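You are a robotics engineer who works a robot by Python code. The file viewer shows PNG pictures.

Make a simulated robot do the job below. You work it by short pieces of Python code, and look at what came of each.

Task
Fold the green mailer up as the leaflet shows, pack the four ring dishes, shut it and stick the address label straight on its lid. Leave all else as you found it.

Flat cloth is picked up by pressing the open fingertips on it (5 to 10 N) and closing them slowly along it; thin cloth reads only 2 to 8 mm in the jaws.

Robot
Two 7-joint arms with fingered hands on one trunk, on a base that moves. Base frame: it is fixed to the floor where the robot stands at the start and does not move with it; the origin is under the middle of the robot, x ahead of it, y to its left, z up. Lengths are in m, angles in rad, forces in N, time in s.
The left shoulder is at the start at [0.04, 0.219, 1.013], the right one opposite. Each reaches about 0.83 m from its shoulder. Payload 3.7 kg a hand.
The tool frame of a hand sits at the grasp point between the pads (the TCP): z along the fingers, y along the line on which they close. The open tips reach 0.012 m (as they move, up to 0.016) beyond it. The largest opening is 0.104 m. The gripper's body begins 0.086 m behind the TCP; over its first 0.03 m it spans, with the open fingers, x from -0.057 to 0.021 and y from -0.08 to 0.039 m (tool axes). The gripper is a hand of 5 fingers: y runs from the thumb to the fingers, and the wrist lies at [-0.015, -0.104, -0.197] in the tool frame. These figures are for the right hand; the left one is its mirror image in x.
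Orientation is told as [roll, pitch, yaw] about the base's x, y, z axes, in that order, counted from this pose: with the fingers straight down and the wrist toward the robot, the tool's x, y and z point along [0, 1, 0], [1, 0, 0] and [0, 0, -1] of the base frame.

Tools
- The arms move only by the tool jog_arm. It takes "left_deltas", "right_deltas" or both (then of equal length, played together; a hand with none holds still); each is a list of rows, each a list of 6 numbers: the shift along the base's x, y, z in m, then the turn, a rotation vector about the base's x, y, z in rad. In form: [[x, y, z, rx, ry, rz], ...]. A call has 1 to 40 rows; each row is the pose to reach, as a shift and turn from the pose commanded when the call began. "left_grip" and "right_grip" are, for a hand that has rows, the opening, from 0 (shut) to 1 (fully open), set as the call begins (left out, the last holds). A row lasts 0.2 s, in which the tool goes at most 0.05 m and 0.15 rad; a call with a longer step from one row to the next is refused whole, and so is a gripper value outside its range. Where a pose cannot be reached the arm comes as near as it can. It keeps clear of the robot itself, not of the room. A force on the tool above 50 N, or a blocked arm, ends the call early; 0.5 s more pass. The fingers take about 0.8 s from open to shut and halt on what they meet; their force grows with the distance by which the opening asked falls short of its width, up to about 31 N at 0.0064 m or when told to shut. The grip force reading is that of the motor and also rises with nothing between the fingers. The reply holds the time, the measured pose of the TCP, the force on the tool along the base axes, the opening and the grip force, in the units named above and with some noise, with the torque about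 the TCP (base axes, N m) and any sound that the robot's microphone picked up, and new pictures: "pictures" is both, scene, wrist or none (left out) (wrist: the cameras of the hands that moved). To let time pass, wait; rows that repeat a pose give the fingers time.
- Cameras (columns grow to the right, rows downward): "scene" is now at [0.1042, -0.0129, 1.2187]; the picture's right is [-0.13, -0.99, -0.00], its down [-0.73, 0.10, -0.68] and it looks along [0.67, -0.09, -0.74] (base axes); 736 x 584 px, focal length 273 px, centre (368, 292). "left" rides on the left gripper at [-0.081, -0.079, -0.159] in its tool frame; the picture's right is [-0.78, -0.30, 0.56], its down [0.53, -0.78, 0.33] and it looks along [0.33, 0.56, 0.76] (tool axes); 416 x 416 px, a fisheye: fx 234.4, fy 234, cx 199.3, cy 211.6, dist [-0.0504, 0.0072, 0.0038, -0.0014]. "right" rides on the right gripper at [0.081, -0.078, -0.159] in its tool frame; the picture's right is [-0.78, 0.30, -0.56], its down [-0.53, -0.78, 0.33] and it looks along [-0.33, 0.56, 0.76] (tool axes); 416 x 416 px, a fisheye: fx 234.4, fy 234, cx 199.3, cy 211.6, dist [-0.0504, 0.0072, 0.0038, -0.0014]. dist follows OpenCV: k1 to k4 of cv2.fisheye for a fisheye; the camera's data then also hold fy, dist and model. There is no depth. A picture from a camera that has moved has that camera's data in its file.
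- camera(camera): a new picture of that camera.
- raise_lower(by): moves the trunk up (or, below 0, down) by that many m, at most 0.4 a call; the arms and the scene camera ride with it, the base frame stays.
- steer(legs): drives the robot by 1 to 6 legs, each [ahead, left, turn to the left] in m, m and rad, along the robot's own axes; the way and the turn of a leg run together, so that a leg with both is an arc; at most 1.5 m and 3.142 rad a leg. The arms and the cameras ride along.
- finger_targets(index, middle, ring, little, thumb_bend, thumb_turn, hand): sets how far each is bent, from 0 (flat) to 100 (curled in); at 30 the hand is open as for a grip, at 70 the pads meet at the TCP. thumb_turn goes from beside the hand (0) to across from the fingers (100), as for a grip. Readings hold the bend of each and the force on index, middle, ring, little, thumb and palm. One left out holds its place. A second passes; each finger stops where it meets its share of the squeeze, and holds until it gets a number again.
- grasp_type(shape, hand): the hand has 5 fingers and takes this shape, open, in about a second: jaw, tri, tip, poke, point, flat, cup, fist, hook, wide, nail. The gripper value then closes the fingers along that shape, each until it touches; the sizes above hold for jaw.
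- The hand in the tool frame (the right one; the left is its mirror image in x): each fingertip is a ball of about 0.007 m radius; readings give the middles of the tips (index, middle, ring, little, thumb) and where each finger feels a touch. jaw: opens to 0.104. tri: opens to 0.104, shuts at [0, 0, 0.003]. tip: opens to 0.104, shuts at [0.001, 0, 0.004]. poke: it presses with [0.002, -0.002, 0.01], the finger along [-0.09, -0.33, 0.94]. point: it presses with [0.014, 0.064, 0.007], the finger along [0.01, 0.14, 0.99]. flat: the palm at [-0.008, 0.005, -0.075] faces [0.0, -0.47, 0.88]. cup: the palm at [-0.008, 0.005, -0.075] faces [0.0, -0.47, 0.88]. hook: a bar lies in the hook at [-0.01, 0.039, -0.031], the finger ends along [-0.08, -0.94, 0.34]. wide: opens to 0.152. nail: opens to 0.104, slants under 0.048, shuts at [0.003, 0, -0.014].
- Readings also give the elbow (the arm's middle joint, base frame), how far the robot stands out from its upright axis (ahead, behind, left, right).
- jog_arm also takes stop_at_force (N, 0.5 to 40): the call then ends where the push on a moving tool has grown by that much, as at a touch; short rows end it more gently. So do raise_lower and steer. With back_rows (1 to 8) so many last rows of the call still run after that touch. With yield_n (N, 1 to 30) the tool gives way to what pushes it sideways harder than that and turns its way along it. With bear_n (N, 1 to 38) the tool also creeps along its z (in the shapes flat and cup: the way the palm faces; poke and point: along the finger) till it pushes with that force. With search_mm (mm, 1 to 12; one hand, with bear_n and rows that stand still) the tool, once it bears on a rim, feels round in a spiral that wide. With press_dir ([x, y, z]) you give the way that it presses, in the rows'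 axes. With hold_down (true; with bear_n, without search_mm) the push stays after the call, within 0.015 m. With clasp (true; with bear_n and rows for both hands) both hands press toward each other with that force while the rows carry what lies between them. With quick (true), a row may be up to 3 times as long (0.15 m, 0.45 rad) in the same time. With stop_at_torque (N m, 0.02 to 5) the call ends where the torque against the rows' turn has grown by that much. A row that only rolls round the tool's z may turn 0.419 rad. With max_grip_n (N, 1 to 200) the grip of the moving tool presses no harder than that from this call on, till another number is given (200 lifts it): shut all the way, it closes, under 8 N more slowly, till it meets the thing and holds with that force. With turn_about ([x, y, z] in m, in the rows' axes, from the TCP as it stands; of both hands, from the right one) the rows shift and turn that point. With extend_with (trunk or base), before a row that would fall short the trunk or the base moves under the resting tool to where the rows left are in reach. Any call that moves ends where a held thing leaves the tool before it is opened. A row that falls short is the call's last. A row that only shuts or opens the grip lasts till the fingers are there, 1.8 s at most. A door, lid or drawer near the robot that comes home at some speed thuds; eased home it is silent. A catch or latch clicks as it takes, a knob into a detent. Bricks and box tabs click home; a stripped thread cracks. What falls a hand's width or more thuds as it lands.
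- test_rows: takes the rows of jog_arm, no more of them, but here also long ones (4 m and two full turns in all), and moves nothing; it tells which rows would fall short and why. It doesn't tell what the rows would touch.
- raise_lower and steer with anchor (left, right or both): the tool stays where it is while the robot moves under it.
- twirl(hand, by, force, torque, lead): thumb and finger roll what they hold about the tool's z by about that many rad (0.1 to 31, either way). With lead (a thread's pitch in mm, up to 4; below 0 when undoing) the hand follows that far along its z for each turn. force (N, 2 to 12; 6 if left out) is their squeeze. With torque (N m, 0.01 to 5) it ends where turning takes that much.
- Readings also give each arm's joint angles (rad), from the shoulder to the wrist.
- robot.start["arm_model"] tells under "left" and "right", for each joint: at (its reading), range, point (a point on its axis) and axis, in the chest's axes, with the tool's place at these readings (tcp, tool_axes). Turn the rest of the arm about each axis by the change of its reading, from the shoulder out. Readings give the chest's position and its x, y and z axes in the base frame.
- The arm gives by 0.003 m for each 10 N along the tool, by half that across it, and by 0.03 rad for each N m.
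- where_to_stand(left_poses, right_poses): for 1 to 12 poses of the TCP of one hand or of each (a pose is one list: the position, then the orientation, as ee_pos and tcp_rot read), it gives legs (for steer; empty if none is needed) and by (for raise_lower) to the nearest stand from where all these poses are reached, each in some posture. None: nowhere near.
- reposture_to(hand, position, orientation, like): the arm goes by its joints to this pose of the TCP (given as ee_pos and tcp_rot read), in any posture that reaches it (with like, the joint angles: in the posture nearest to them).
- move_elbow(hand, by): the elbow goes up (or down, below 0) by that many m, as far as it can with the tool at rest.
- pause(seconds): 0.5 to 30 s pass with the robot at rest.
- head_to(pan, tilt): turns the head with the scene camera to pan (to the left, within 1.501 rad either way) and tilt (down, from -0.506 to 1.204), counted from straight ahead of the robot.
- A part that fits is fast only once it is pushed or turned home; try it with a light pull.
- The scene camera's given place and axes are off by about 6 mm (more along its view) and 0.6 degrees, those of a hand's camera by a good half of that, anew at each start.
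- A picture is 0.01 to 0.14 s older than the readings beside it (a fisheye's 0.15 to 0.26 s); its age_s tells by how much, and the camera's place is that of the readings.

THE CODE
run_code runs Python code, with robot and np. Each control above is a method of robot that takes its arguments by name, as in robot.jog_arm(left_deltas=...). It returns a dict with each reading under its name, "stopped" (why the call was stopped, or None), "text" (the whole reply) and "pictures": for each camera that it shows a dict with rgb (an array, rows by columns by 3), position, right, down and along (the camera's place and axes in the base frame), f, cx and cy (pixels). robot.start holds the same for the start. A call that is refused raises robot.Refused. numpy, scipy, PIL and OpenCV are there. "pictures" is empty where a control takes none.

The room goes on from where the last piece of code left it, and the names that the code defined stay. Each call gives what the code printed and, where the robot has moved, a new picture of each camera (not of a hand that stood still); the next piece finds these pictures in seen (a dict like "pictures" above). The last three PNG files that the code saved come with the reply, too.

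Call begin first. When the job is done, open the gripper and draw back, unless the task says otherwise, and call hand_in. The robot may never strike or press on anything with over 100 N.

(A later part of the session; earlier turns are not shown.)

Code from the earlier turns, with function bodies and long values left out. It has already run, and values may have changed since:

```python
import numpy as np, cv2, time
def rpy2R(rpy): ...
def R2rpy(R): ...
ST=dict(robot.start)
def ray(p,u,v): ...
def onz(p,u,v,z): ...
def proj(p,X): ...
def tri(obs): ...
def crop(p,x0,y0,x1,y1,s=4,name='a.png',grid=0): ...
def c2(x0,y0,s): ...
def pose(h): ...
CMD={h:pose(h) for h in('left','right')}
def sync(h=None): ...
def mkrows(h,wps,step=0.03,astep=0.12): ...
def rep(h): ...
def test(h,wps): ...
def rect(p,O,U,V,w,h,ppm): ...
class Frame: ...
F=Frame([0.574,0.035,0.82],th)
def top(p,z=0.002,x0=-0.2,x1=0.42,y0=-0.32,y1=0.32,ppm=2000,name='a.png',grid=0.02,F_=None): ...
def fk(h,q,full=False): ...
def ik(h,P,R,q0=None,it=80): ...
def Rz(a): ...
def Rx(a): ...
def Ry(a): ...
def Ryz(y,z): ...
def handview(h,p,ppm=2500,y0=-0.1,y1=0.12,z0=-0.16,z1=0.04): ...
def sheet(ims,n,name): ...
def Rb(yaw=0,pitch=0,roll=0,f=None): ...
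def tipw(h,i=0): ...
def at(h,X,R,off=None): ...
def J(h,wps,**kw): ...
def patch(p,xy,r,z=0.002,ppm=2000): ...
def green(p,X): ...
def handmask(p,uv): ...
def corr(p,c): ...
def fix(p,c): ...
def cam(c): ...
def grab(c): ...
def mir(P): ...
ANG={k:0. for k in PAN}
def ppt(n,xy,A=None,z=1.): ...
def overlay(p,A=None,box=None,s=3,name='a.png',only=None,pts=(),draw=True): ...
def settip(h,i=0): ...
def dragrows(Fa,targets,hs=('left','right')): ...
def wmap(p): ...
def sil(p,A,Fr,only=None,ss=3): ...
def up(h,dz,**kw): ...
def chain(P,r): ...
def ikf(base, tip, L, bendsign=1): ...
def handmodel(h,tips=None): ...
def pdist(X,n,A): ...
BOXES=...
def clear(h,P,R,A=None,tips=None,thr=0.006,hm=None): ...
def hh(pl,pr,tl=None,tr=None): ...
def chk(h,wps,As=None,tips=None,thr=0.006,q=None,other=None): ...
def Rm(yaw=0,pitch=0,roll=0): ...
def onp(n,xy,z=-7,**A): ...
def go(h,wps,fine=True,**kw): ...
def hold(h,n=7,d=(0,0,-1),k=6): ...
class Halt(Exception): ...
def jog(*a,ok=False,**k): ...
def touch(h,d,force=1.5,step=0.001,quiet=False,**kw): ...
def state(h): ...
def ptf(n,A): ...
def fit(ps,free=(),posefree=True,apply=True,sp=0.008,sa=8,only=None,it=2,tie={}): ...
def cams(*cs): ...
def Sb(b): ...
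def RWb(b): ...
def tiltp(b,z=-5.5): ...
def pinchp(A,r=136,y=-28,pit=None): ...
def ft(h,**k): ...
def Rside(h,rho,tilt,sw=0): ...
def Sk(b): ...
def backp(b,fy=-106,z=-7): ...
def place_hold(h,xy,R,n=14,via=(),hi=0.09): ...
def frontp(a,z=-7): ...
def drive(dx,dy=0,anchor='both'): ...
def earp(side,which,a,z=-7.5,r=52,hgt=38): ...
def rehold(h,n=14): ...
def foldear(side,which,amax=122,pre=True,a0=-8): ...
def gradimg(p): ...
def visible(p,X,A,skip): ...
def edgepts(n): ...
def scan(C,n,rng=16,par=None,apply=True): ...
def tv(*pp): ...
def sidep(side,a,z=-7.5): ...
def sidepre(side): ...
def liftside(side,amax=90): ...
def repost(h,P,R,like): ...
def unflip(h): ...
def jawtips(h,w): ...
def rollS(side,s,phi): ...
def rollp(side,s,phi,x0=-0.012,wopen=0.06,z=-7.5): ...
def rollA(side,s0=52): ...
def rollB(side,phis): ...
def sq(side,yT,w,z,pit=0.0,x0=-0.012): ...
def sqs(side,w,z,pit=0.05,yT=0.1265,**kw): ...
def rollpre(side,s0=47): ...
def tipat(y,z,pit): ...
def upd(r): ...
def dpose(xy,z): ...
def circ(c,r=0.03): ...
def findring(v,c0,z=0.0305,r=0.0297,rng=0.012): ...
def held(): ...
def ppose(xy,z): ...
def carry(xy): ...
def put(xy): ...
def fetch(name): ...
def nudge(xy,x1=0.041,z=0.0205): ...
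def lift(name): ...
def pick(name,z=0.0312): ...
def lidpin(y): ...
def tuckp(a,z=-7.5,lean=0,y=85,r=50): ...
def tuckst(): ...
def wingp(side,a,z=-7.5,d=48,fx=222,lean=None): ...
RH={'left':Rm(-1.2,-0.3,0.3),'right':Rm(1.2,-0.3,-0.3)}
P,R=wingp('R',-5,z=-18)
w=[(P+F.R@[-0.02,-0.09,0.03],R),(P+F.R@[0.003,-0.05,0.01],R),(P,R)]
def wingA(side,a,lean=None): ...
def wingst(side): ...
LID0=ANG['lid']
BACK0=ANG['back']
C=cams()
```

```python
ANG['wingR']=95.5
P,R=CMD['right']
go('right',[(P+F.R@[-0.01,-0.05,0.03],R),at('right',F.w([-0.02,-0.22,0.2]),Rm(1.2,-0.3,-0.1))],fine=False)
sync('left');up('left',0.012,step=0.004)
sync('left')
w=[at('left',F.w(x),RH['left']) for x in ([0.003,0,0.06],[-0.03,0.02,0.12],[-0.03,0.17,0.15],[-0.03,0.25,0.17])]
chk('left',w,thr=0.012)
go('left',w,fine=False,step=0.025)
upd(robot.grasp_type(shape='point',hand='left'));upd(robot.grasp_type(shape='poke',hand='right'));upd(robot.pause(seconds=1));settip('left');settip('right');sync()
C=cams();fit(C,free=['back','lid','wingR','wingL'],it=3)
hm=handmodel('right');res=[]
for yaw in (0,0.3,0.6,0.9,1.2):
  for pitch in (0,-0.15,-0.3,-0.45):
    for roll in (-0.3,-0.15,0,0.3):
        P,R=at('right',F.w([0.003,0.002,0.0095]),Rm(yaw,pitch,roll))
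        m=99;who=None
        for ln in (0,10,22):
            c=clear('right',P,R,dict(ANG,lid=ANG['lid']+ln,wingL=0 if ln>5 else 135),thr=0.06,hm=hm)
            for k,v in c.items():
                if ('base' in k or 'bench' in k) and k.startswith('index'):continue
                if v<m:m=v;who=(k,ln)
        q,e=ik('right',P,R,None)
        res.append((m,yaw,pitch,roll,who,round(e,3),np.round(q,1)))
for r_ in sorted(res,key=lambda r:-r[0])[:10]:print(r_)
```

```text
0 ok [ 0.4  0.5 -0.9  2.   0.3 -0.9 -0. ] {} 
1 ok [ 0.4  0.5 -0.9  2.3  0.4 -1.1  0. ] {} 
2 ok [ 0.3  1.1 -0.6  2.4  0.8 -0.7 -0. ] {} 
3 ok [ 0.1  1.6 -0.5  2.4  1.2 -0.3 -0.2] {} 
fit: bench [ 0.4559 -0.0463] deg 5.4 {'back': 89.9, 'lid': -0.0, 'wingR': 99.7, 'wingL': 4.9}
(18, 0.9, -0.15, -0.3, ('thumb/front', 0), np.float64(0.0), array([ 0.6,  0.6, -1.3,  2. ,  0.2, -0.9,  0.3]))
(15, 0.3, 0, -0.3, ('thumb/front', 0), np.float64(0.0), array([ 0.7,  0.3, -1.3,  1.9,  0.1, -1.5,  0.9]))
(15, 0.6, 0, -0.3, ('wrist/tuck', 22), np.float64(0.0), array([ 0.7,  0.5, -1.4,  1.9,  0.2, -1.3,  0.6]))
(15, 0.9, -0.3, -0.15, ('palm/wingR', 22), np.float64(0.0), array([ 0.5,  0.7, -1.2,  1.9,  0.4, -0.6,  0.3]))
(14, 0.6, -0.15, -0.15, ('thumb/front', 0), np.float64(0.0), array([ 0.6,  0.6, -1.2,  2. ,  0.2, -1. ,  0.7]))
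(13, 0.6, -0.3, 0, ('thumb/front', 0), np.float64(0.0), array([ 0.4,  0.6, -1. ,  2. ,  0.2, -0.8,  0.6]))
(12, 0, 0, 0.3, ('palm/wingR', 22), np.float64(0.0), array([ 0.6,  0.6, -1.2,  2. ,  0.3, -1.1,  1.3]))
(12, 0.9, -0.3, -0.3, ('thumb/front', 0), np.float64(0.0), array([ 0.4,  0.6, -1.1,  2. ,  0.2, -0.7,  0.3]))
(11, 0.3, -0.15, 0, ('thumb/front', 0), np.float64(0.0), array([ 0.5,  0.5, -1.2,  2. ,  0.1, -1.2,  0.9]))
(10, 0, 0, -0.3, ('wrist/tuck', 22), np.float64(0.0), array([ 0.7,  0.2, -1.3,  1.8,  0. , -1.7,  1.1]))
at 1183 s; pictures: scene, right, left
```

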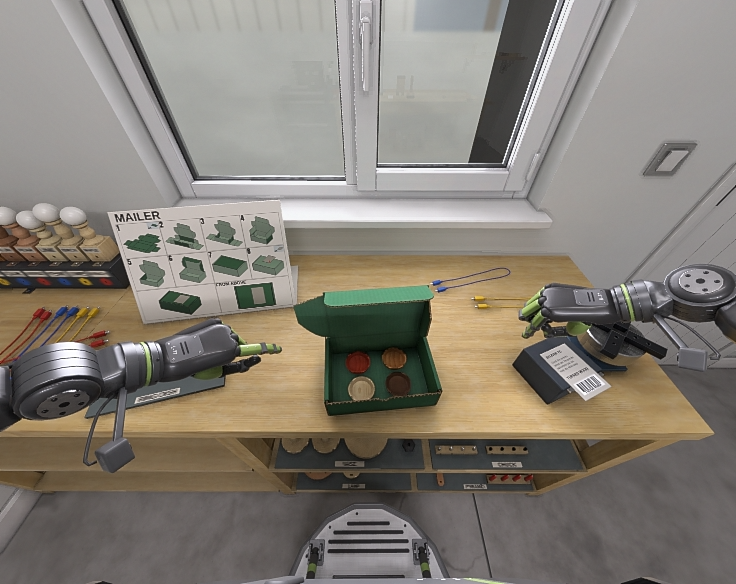

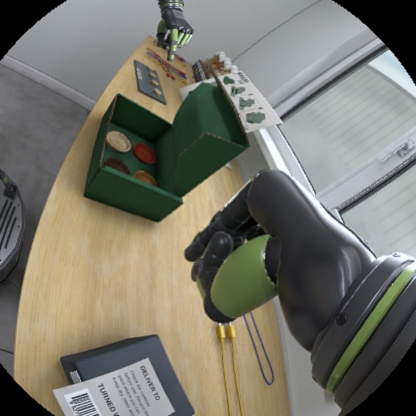

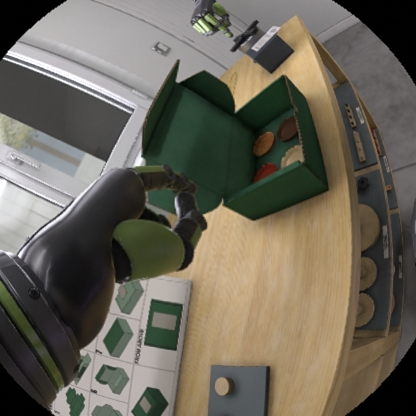

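```python
ANG['wingR']=95.5;ANG['wingL']=2;scan(C,'wingR',apply=False);scan(C,'wingL',apply=False)
RH['right']=Rm(0.9,-0.17,-0.28)
wR=[at('right',F.w(x),RH['right']) for x in ([-0.07,-0.2,0.16],[-0.07,-0.1,0.14],[-0.05,-0.01,0.12],[-0.015,0,0.085],[0.003,0,0.05],[0.006,0,0.02])]
chk('right',wR,thr=0.02)
HP=at('right',F.w([0.006,0,0.0095]),RH['right'])
LID0=ANG['lid'];BACK0=ANG['back']
P,R=wingp('L',-5,z=-18)
wL=[(P+F.R@[-0.06,0.11,0.03],R),(P+F.R@[-0.005,0.07,0.02],R),(P+F.R@[0.003,0.04,0.01],R),(P,R)]
chk('left',wL,thr=0.04)
aa=(0,25,50,75,90,105,120,133)
chk('left',[wingp('L',a) for a in aa],[wingA('L',a) for a in aa],other=HP,thr=0.008)
print(BOXES)
test('left',wL+[wingp('L',a) for a in aa]);test('right',wR)
```

```text
scan wingR 94.5 [('scene', 94.0, 2.2), ('left', 94.0, 1.5), ('right', 94.0, 1.3)]
scan wingL 3.0 [('scene', 8.0, 1.9), ('left', 3.0, 0.9), ('right', 3.0, 1.8)]
0 ok [ 0.9  1.5 -1.2  2.4  1.  -0.5  0. ] {} 
1 ok [ 0.9  1.2 -1.3  2.5  0.6 -0.9  0.4] {} 
2 ok [ 0.9  0.8 -1.3  2.4  0.4 -1.2  0.5] {} 
3 ok [ 0.8  0.7 -1.3  2.2  0.4 -1.   0.5] {} 
4 ok [ 0.8  0.7 -1.4  2.1  0.3 -0.9  0.5] {} 
5 ok [ 0.8  0.6 -1.4  2.   0.3 -0.9  0.5] {'index/base': 11, 'index/bench': 13} 
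0 ok [ 0.6  1.1 -0.5  1.5  2.  -1.4 -1.2] {} 
1 ok [ 0.8  0.9 -0.6  1.3  1.9 -1.4 -1.2] {} 
2 ok [ 0.8  0.8 -0.6  1.3  1.8 -1.4 -1.2] {'index/wingL': 28} 
3 ok [ 0.8  0.8 -0.7  1.4  1.8 -1.3 -1.1] {'index/wingL': 17, 'thumb/wingL': 18, 'palm/wingL': 40} 
0 ok [ 0.8  0.8 -0.7  1.5  1.8 -1.3 -1.1] {'index/wingL': 1} (0.148, 'index', 'middle')
1 ok [ 0.6  0.9 -0.6  1.7  1.8 -1.1 -0.9] {'index/wingL': 1} (0.125, 'index', 'index')
2 ok [ 0.5  1.  -0.6  1.9  1.7 -1.  -0.8] {'index/wingL': 0} (0.112, 'index', 'index')
3 ok [ 0.5  1.  -0.6  2.   1.5 -0.9 -0.5] {'index/wingL': 0} (0.098, 'index', 'index')
4 ok [ 0.5  1.  -0.7  2.1  1.4 -0.9 -0.3] {'index/wingL': 1} (0.091, 'index', 'index')
5 ok [ 0.5  1.  -0.7  2.1  1.2 -0.9 -0.1] {'index/wingL': 1} (0.084, 'index', 'index')
6 ok [ 0.5  0.9 -0.7  2.2  1.  -0.9  0.1] {'index/wingL': 1} (0.075, 'index', 'middle')
7 ok [ 0.5  0.9 -0.7  2.2  1.  -0.9  0.1] {'index/wingL': 0} (0.069, 'index', 'middle')
{'bench': ([0.3354, -0.75, -0.06], [0.934, 1.5, 0]), 'printer': ([0.365, -0.53, 0], [0.54, -0.375, 0.08]), 'leaflet': ([0.63, 0.18, 0], [0.88, 0.65, 0.08]), 'tray': ([0.36, 0.31, 0], [0.55, 0.62, 0.008]), 'sill': ([0.86, -0.7, 0.1], [1.0, 1, 0.16]), 'stand': ([0.45, -0.75, 0], [0.68, -0.52, 0.1]), 'leaflet2': ([0.675, 0.18, 0.08], [0.88, 0.65, 0.17]), 'leaflet3': ([0.715, 0.18, 0.17], [0.88, 0.65, 0.28])}
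every row is in reach
left fingertips at the last pose, as now bent (base frame): [[0.467, 0.144, 0.966], [0.416, 0.211, 1.004], [0.423, 0.225, 1.009], [0.429, 0.236, 1.013], [0.435, 0.162, 0.985]]
every row is in reach
right fingertips at the last pose, as now bent (base frame): [[0.46, 0.056, 0.839], [0.453, 0.044, 0.889], [0.463, 0.035, 0.901], [0.471, 0.028, 0.91], [0.442, 0.051, 0.88]]
at 1183 s; pictures: scene
```

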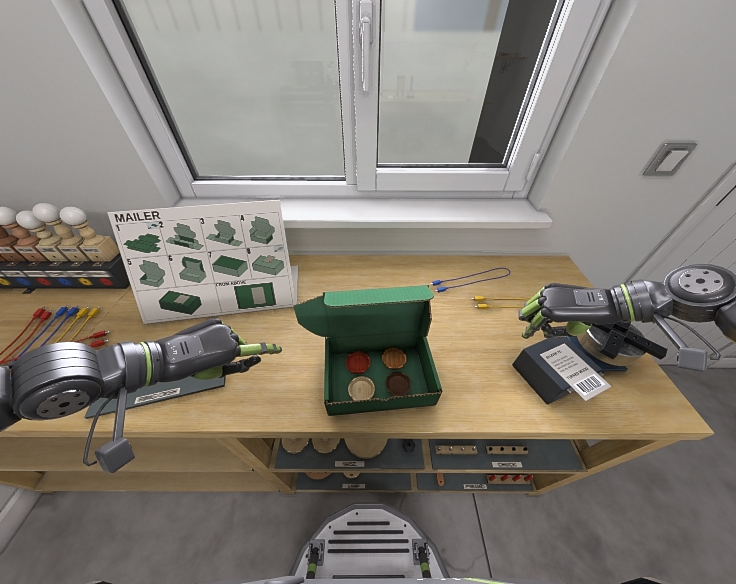

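```python
place_hold('right',(0.006,0.0),RH['right'],14,via=wR[:4],hi=0.05)
C=cams();fit(C,free=['back','lid'],it=2)
LID0=ANG['lid'];BACK0=ANG['back']
P,R=wingp('L',-5,z=-16)
wL=[(P+F.R@[-0.06,0.11,0.03],R),(P+F.R@[-0.005,0.075,0.02],R),(P+F.R@[0.005,0.045,0.01],R),(P,R)]
go('left',wL[:3],step=0.025,fine=False,stop_at_force=None);go('left',wL[3:],step=0.01,stop_at_force=3)
state('left')
def wingA(side,a,lean=None):
    ln=max(-2.5,17*np.cos(np.radians(a))*np.clip(a/25,0,1)) if lean is None else lean
    return {'wing'+side:a,'lid':LID0+ln,'back':BACK0+ln*0.05}
J('left',[wingp('L',a) for a in np.linspace(0,55,14)],hold=3,quiet=True,stop_at_force=7);state('left');state('right')
C=cams();ANG.update(wingA('L',52));fit(C,free=['back','lid','wingL'],it=3);wingst('L')
overlay(C[0],box=(270,220,480,420),s=5,name='a.png')
overlay(C[1],s=2.5,name='b.png')
```

```text
right hold [ 6.6 -2.3 10.9] [0.0, -2.0, 14.8] [13.9, 0.0, 0.1, 0.0, 0.0, 0.0]
fit: bench [ 0.4562 -0.0462] deg 5.7 {'back': 89.1, 'lid': 1.5}
left tip [ 96.8 154.4 146.3] F [-0.19  0.7  -0.3 ] [0.0, 0.0, 0.1, 0.0, 0.0, 0.0] []
left tip [ 28.3 144.5 136.7] F [1.38 2.05 0.51] [2.7, 0.1, 0.0, 0.1, 0.0, 0.1] [[-0.0181, 0.0684, 0.0053]]
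right tip [ 1.5 -3.5 13.5] F [ 0.94  0.6  13.62] [13.5, 0.1, 0.0, 0.1, 0.0, 0.1] [[0.0064, -0.0067, 0.0072]]
fit: bench [ 0.4522 -0.0481] deg 7.0 {'back': 90.2, 'lid': 11.1, 'wingL': 54.6}
wing from finger 47.9 r 44.8 fx 221
at 1207 s; pictures: scene, right, left, a.png, b.png
```

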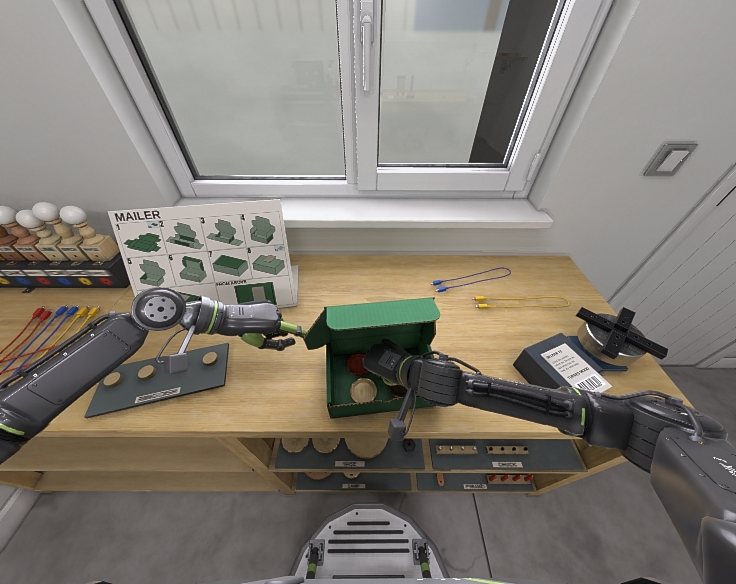

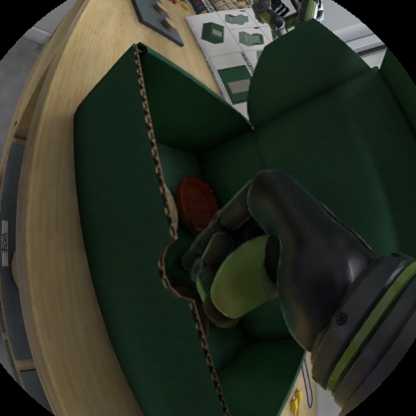

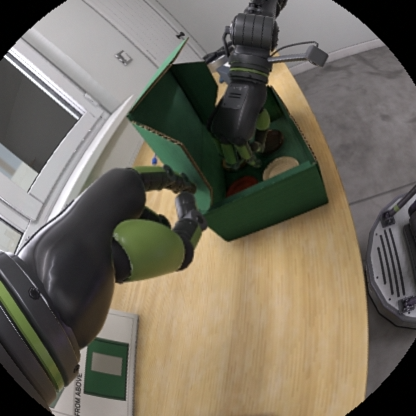

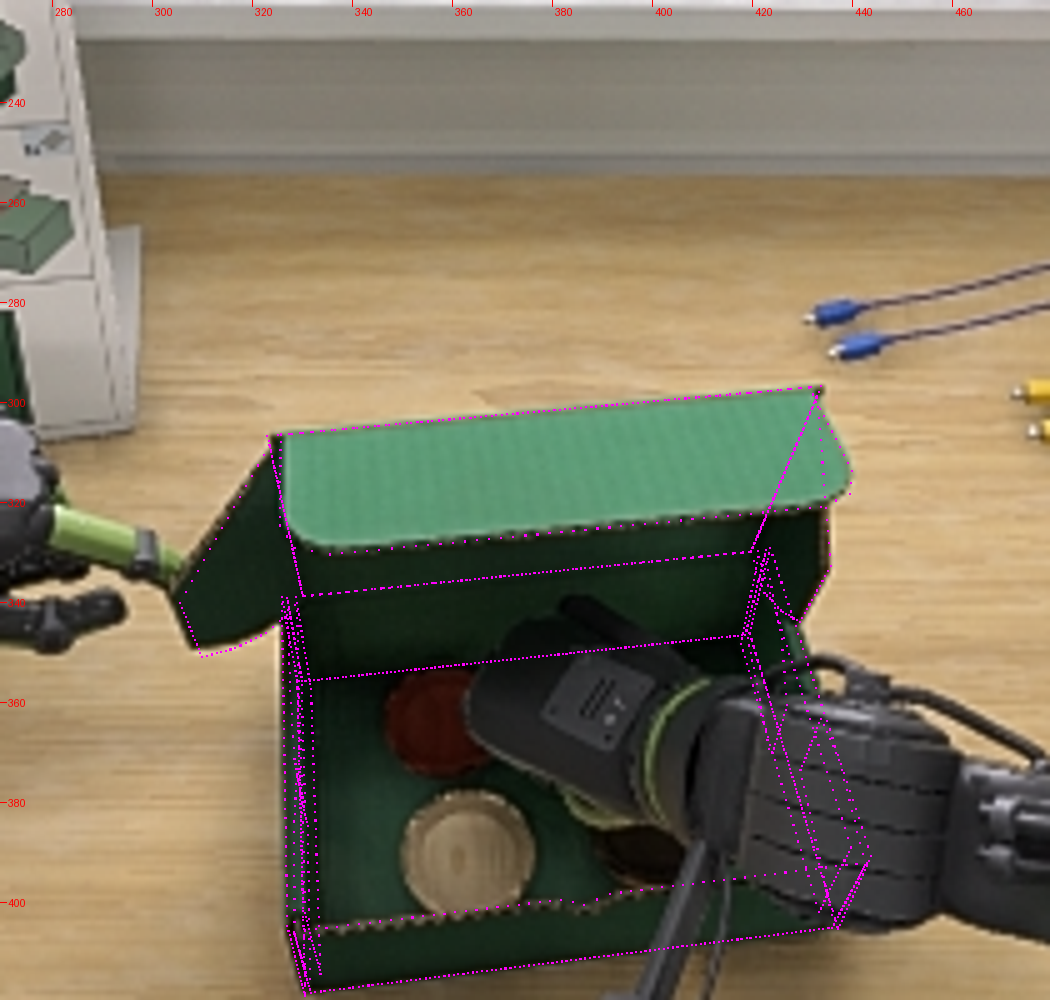

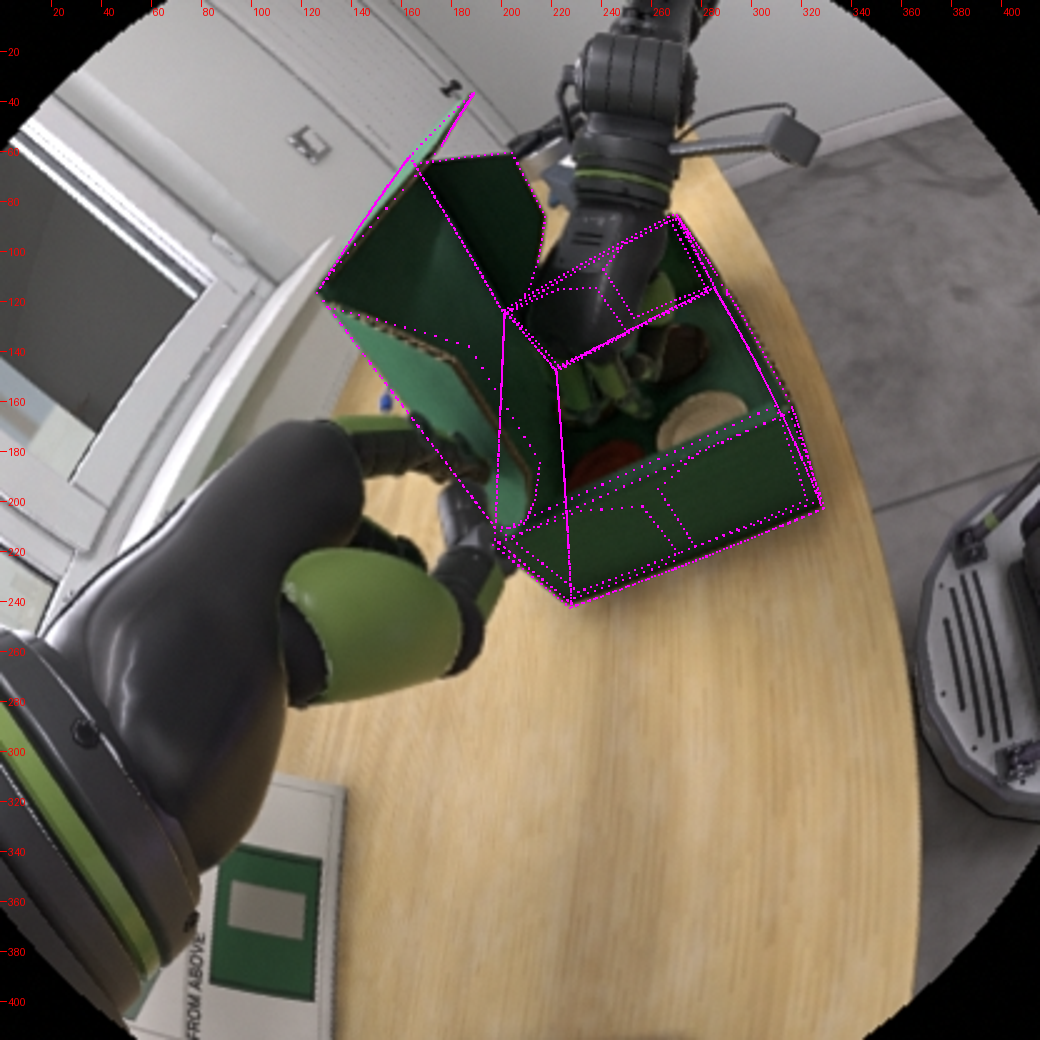

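```python
C=cams();state('right');state('left');ANG['wingL']=49
fit(C,free=['back','lid','tilt'],it=3);scan(C,'wingL');wingst('L')
print(ST['right_bend'],np.round(F.l(CMD['right'][0])*1000,1),np.round(F.l(pose('right')[0])*1000,1))
overlay(C[2],s=2.5,name='a.png')
```

```text
right tip [ 5.5 -2.2 13.5] F [ 0.8   0.58 13.55] [13.9, 0.1, 0.0, 0.0, 0.0, 0.1] [[0.0069, -0.0076, 0.0073]]
left tip [ 35.8 143.2 138.7] F [0.84 2.7  0.12] [2.6, 0.0, 0.1, 0.0, 0.1, 0.1] [[-0.0193, 0.0675, 0.0051]]
fit: bench [ 0.4505 -0.0497] deg 6.8 {'back': 90.8, 'lid': 11.8, 'tilt': 1.5}
scan wingL 50.0 [('scene', 50.0, 1.6), ('left', 50.0, 6.7), ('right', 51.0, 0.7)]
wing from finger 47.8 r 45.3 fx 221
[74.0, 93.0, 95.0, 96.0, 100.0, 100.0] [13.4 -0.1 14.1] [15.6  2.3 14.6]
at 1208 s; pictures: scene, a.png
```

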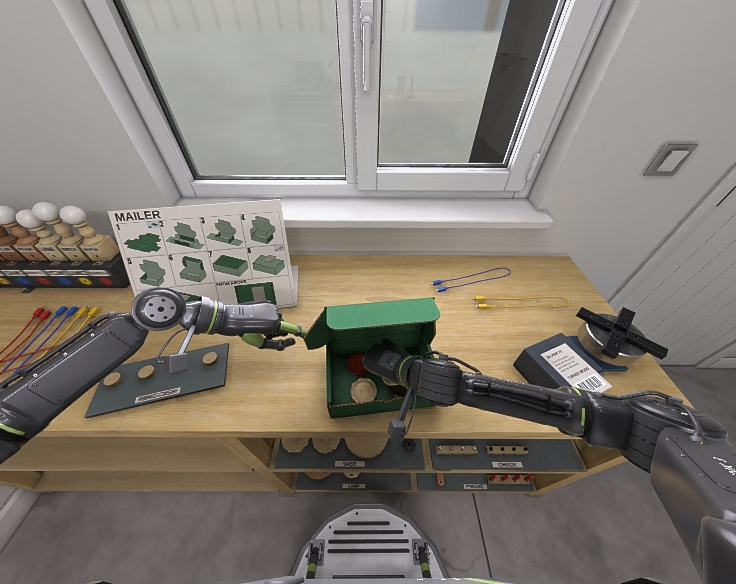

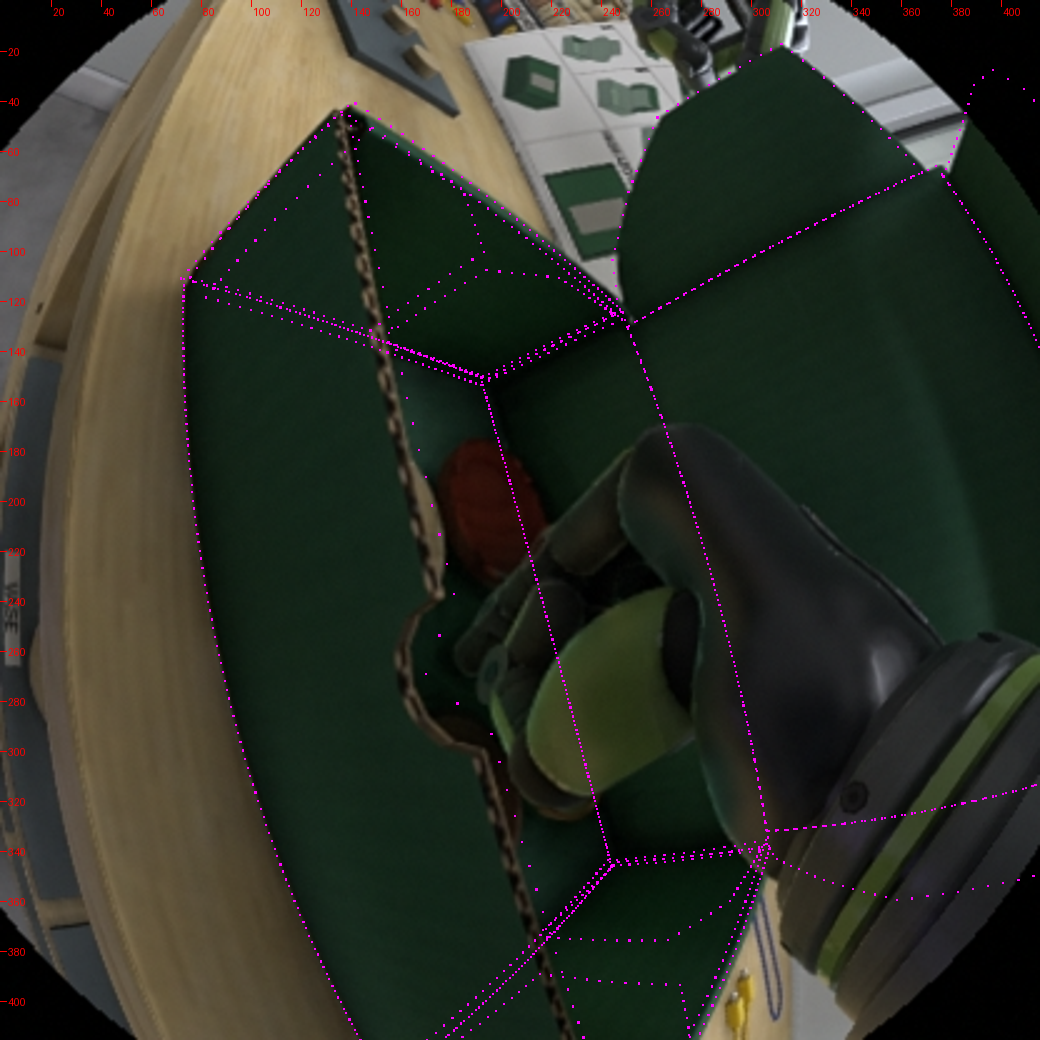

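```python
ANG['tilt']=0;ANG['front']=85.5;fit(C,free=['back','lid'],it=3)
LID0=0.5;BACK0=89.8
J('left',[wingp('L',a,d=47) for a in np.linspace(54,125,18)],hold=3,quiet=True,stop_at_force=5);state('left');state('right')
C=cams();ANG.update(wingA('L',125));fit(C,free=['back','lid','wingL'],it=3);wingst('L');scan(C,'wingL',apply=False)
overlay(C[1],s=2.5,name='a.png')
J('left',[wingp('L',a,lean=0,d=46) for a in np.linspace(120,62,12)],hold=2,quiet=True);state('left')
C=cams();ANG.update(wingA('L',90,0));fit(C,free=['back','lid','wingL'],it=3);scan(C,'wingL',apply=False)
overlay(C[0],box=(270,220,480,420),s=5,name='b.png')
```

```text
fit: bench [ 0.4528 -0.0487] deg 6.9 {'back': 91.1, 'lid': 10.0}
left tip [ 34.1  89.9 147.8] F [-0.57  2.28  0.75] [2.6, 0.0, 0.0, 0.0, 0.1, 0.0] [[-0.0104, 0.0672, 0.0065]]
right tip [ 4.5 -1.7 12.3] F [-0.3  -0.18 14.12] [14.2, 0.0, 0.0, 0.0, 0.0, 0.0] [[0.0057, -0.006, 0.0077]]
fit: bench [ 0.4529 -0.0476] deg 6.5 {'back': 89.7, 'lid': -0.5, 'wingL': 128.1}
wing from finger 122.2 r 49.5 fx 221
scan wingL 127.1 [('scene', 128.0, 1.1), ('left', 127.0, 1.9), ('right', 117.0, 6.5)]
left tip [ 37.5 135.2 146.9] F [ 0.33 -0.04  0.  ] [0.1, 0.0, 0.0, 0.1, 0.0, 0.0] []
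fit: bench [ 0.4526 -0.0491] deg 6.6 {'back': 90.8, 'lid': 0.1, 'wingL': 90.7}
scan wingL 87.7 [('scene', 86.0, 2.1), ('left', 88.0, 2.7), ('right', 88.0, 7.5)]
at 1217 s; pictures: scene, left, a.png, b.png
```

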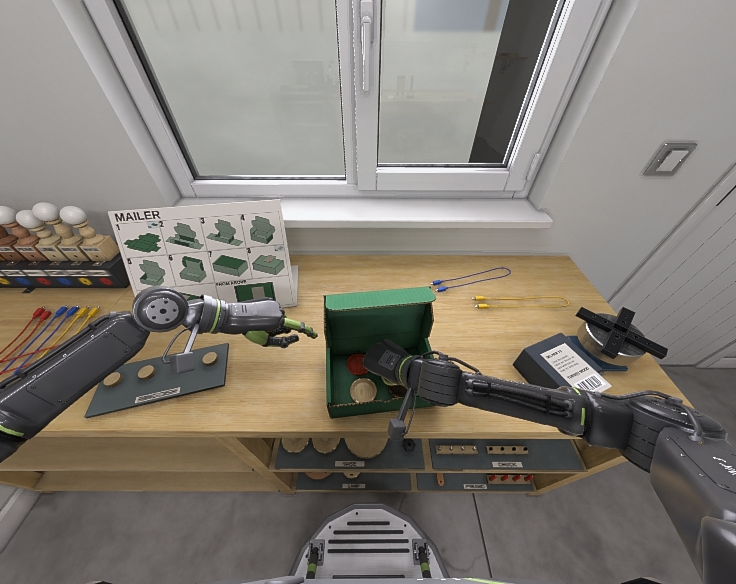

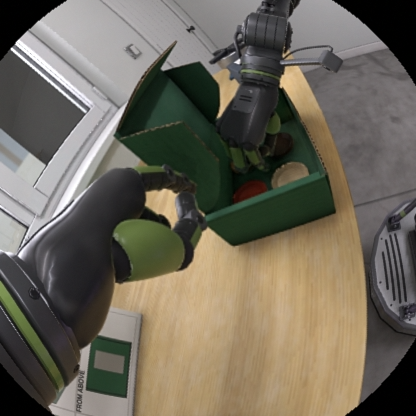

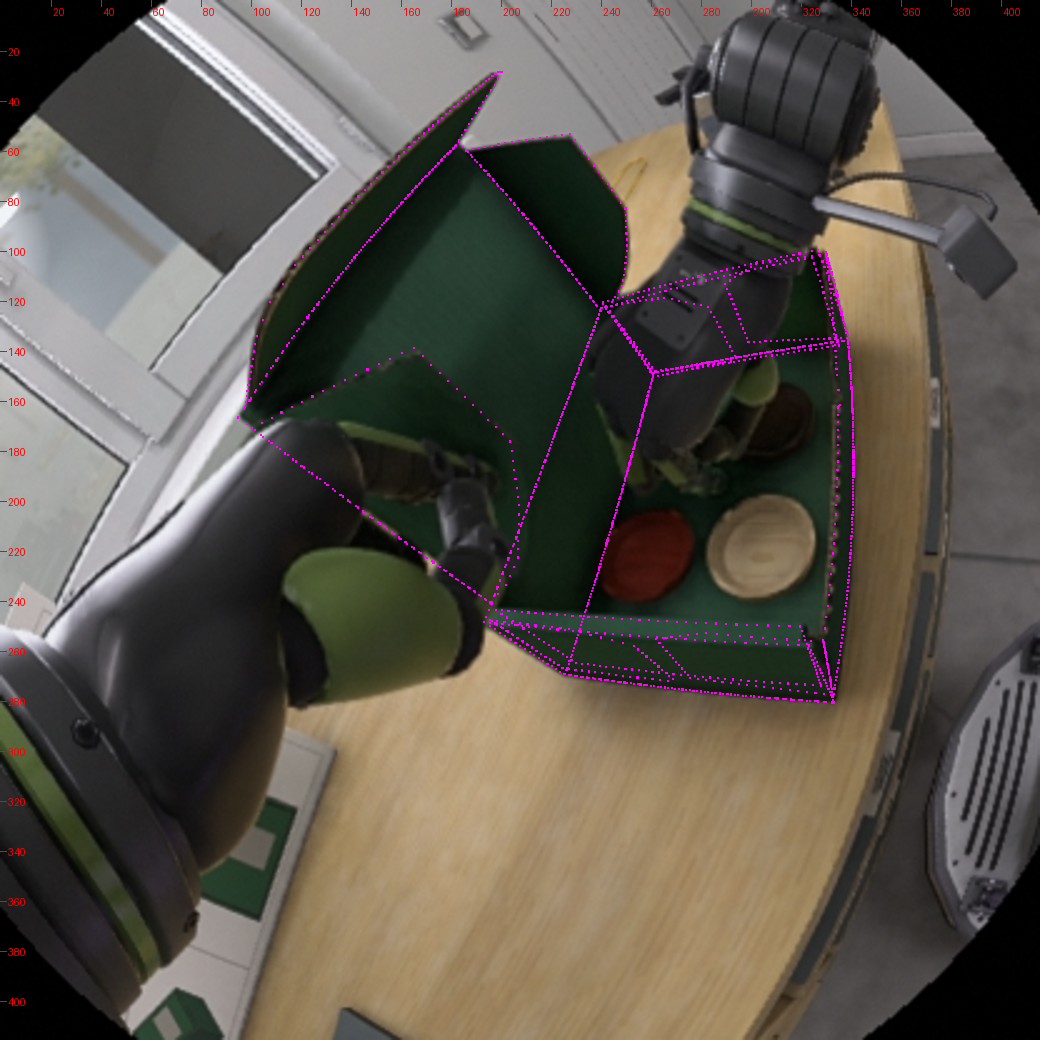

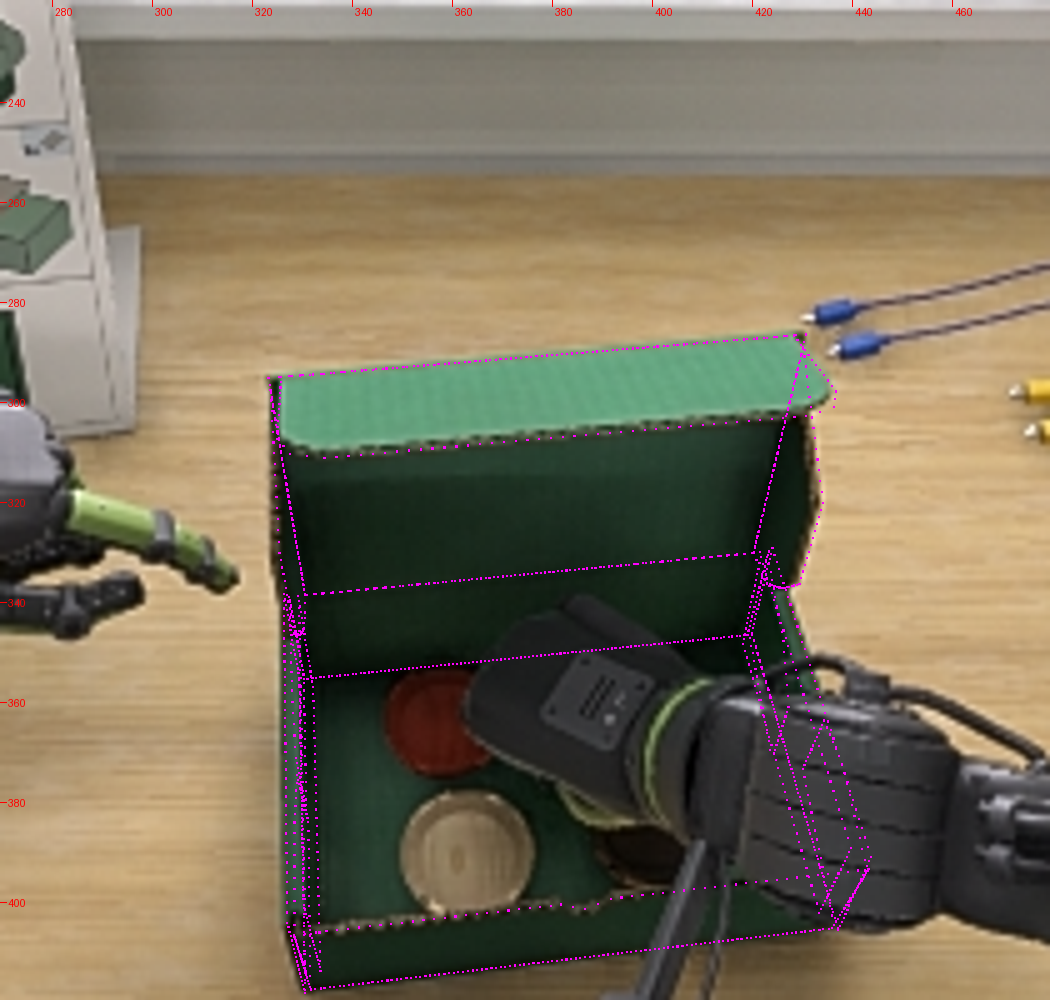

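```python
LID0=0.3;BACK0=90
J('left',[wingp('L',a,lean=np.interp(a,[90,133],[0,-2.5]),d=47) for a in np.linspace(70,131.5,16)],hold=3,quiet=True,stop_at_force=6);state('left')
C=cams();ANG.update(wingA('L',131,-2));fit(C,free=['back','lid','wingL'],it=3);wingst('L');scan(C,'wingL',apply=False)
J('left',[wingp('L',a,lean=0,d=46) for a in np.linspace(125,66,12)],hold=2,quiet=True);state('left')
C=cams();ANG.update(wingA('L',93,0));fit(C,free=['back','lid','wingL'],it=3);scan(C,'wingL')
overlay(C[0],box=(300,270,380,360),s=10,name='b.png')
```

```text
left tip [ 36.   83.8 149.2] F [-0.74  2.7   0.3 ] [2.5, 0.0, 0.0, 0.1, 0.0, 0.0] [[-0.0111, 0.0685, 0.0048]]
fit: bench [ 0.4526 -0.0487] deg 6.5 {'back': 90.3, 'lid': -0.1, 'wingL': 134.3}
wing from finger 132.5 r 46.7 fx 226
scan wingL 136.3 [('scene', 130.0, 0.4), ('left', 136.0, 0.9), ('right', 136.0, 6.1)]
left tip [ 34.6 133.  147. ] F [ 0.67  0.14 -0.19] [0.0, 0.0, 0.1, 0.0, 0.1, 0.0] []
fit: bench [ 0.4532 -0.0493] deg 6.4 {'back': 91.0, 'lid': -0.2, 'wingL': 97.6}
scan wingL 95.6 [('scene', 94.0, 1.9), ('left', 98.0, 1.9), ('right', 97.0, 6.9)]
at 1225 s; pictures: scene, left, b.png
```

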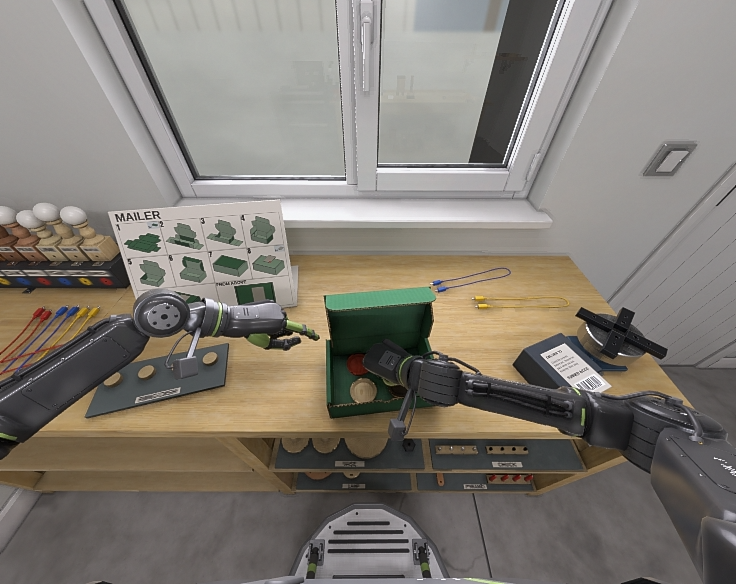

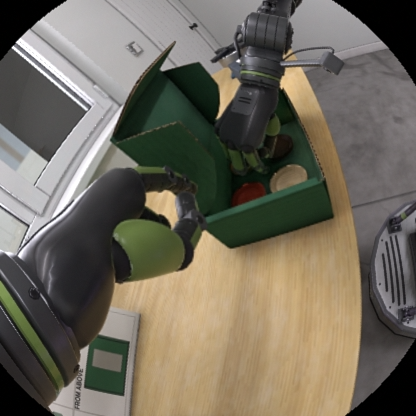

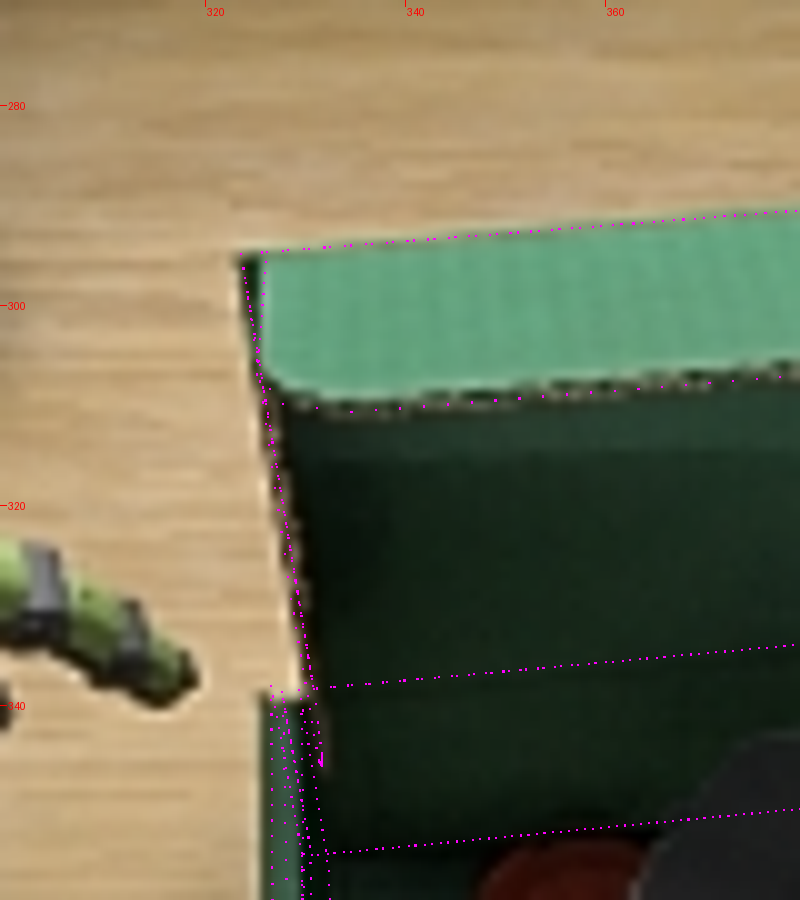

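```python
P,R=CMD['left']
go('left',[(P+F.R@[0.0,0.06,0.02],R)],fine=False)
sync('right');up('right',0.012,step=0.004);sync('right')
w=[at('right',F.w(x),RH['right']) for x in ([0.003,0,0.05],[-0.015,0,0.085],[-0.05,-0.01,0.12],[-0.07,-0.1,0.14],[-0.07,-0.2,0.17],[-0.04,-0.22,0.27])]
chk('right',w,thr=0.012)
go('right',w,fine=False,step=0.025)
upd(robot.grasp_type(shape='tri',hand='right'));upd(robot.pause(seconds=1));sync()
J('right',[(None,None)],g=0.5,hold=5,quiet=True,max_grip_n=30)
print(ST['right_fingertips'],ST['right_bend'],ST['right_gripper_width'])
C=cams();fit(C,free=['back','lid'],it=3);scan(C,'tuck');scan(C,'wingL',apply=False);scan(C,'wingR',apply=False);scan(C,'front',rng=8,apply=False)
overlay(C[0],box=(270,220,480,420),s=5,name='a.png')
```

```text
0 ok [ 0.8  0.7 -1.4  2.1  0.3 -0.9  0.5] {} 
1 ok [ 0.8  0.7 -1.4  2.2  0.4 -1.   0.5] {} 
2 ok [ 0.9  0.8 -1.3  2.4  0.4 -1.1  0.5] {} 
3 IKERR 0.002 [ 0.9  1.2 -1.3  2.5  0.6 -0.9  0.4] {} 
4 ok [ 1.   1.6 -1.3  2.4  1.1 -0.5 -0. ] {} 
5 ok [ 1.2  1.5 -1.   2.3  1.6 -0.8 -0.3] {} 
[[0.0086, 0.0329, 0.0035], [-0.0085, 0.0327, 0.004], [-0.0247, -0.0067, -0.0553], [-0.0371, -0.0076, -0.0608], [0.0002, -0.0341, 0.0026]] [50.0, 50.0, 95.0, 96.0, 50.0, 100.0] 0.0511
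fit: bench [ 0.4539 -0.0491] deg 7.2 {'back': 91.4, 'lid': -1.4}
scan tuck 69.0 [('scene', 71.0, 6.5), ('left', 68.0, 5.4), ('right', 70.0, 6.9)]
scan wingL 93.6 [('scene', 94.0, 1.9), ('left', 91.0, 1.8), ('right', 96.0, 2.4)]
scan wingR 94.5 [('scene', 94.0, 2.0), ('left', 92.0, 0.2), ('right', 94.0, 2.7)]
scan front 84.5 [('scene', 84.0, 5.8), ('left', 86.0, 4.6), ('right', 84.0, 4.5)]
at 1238 s; pictures: scene, right, left, a.png
```

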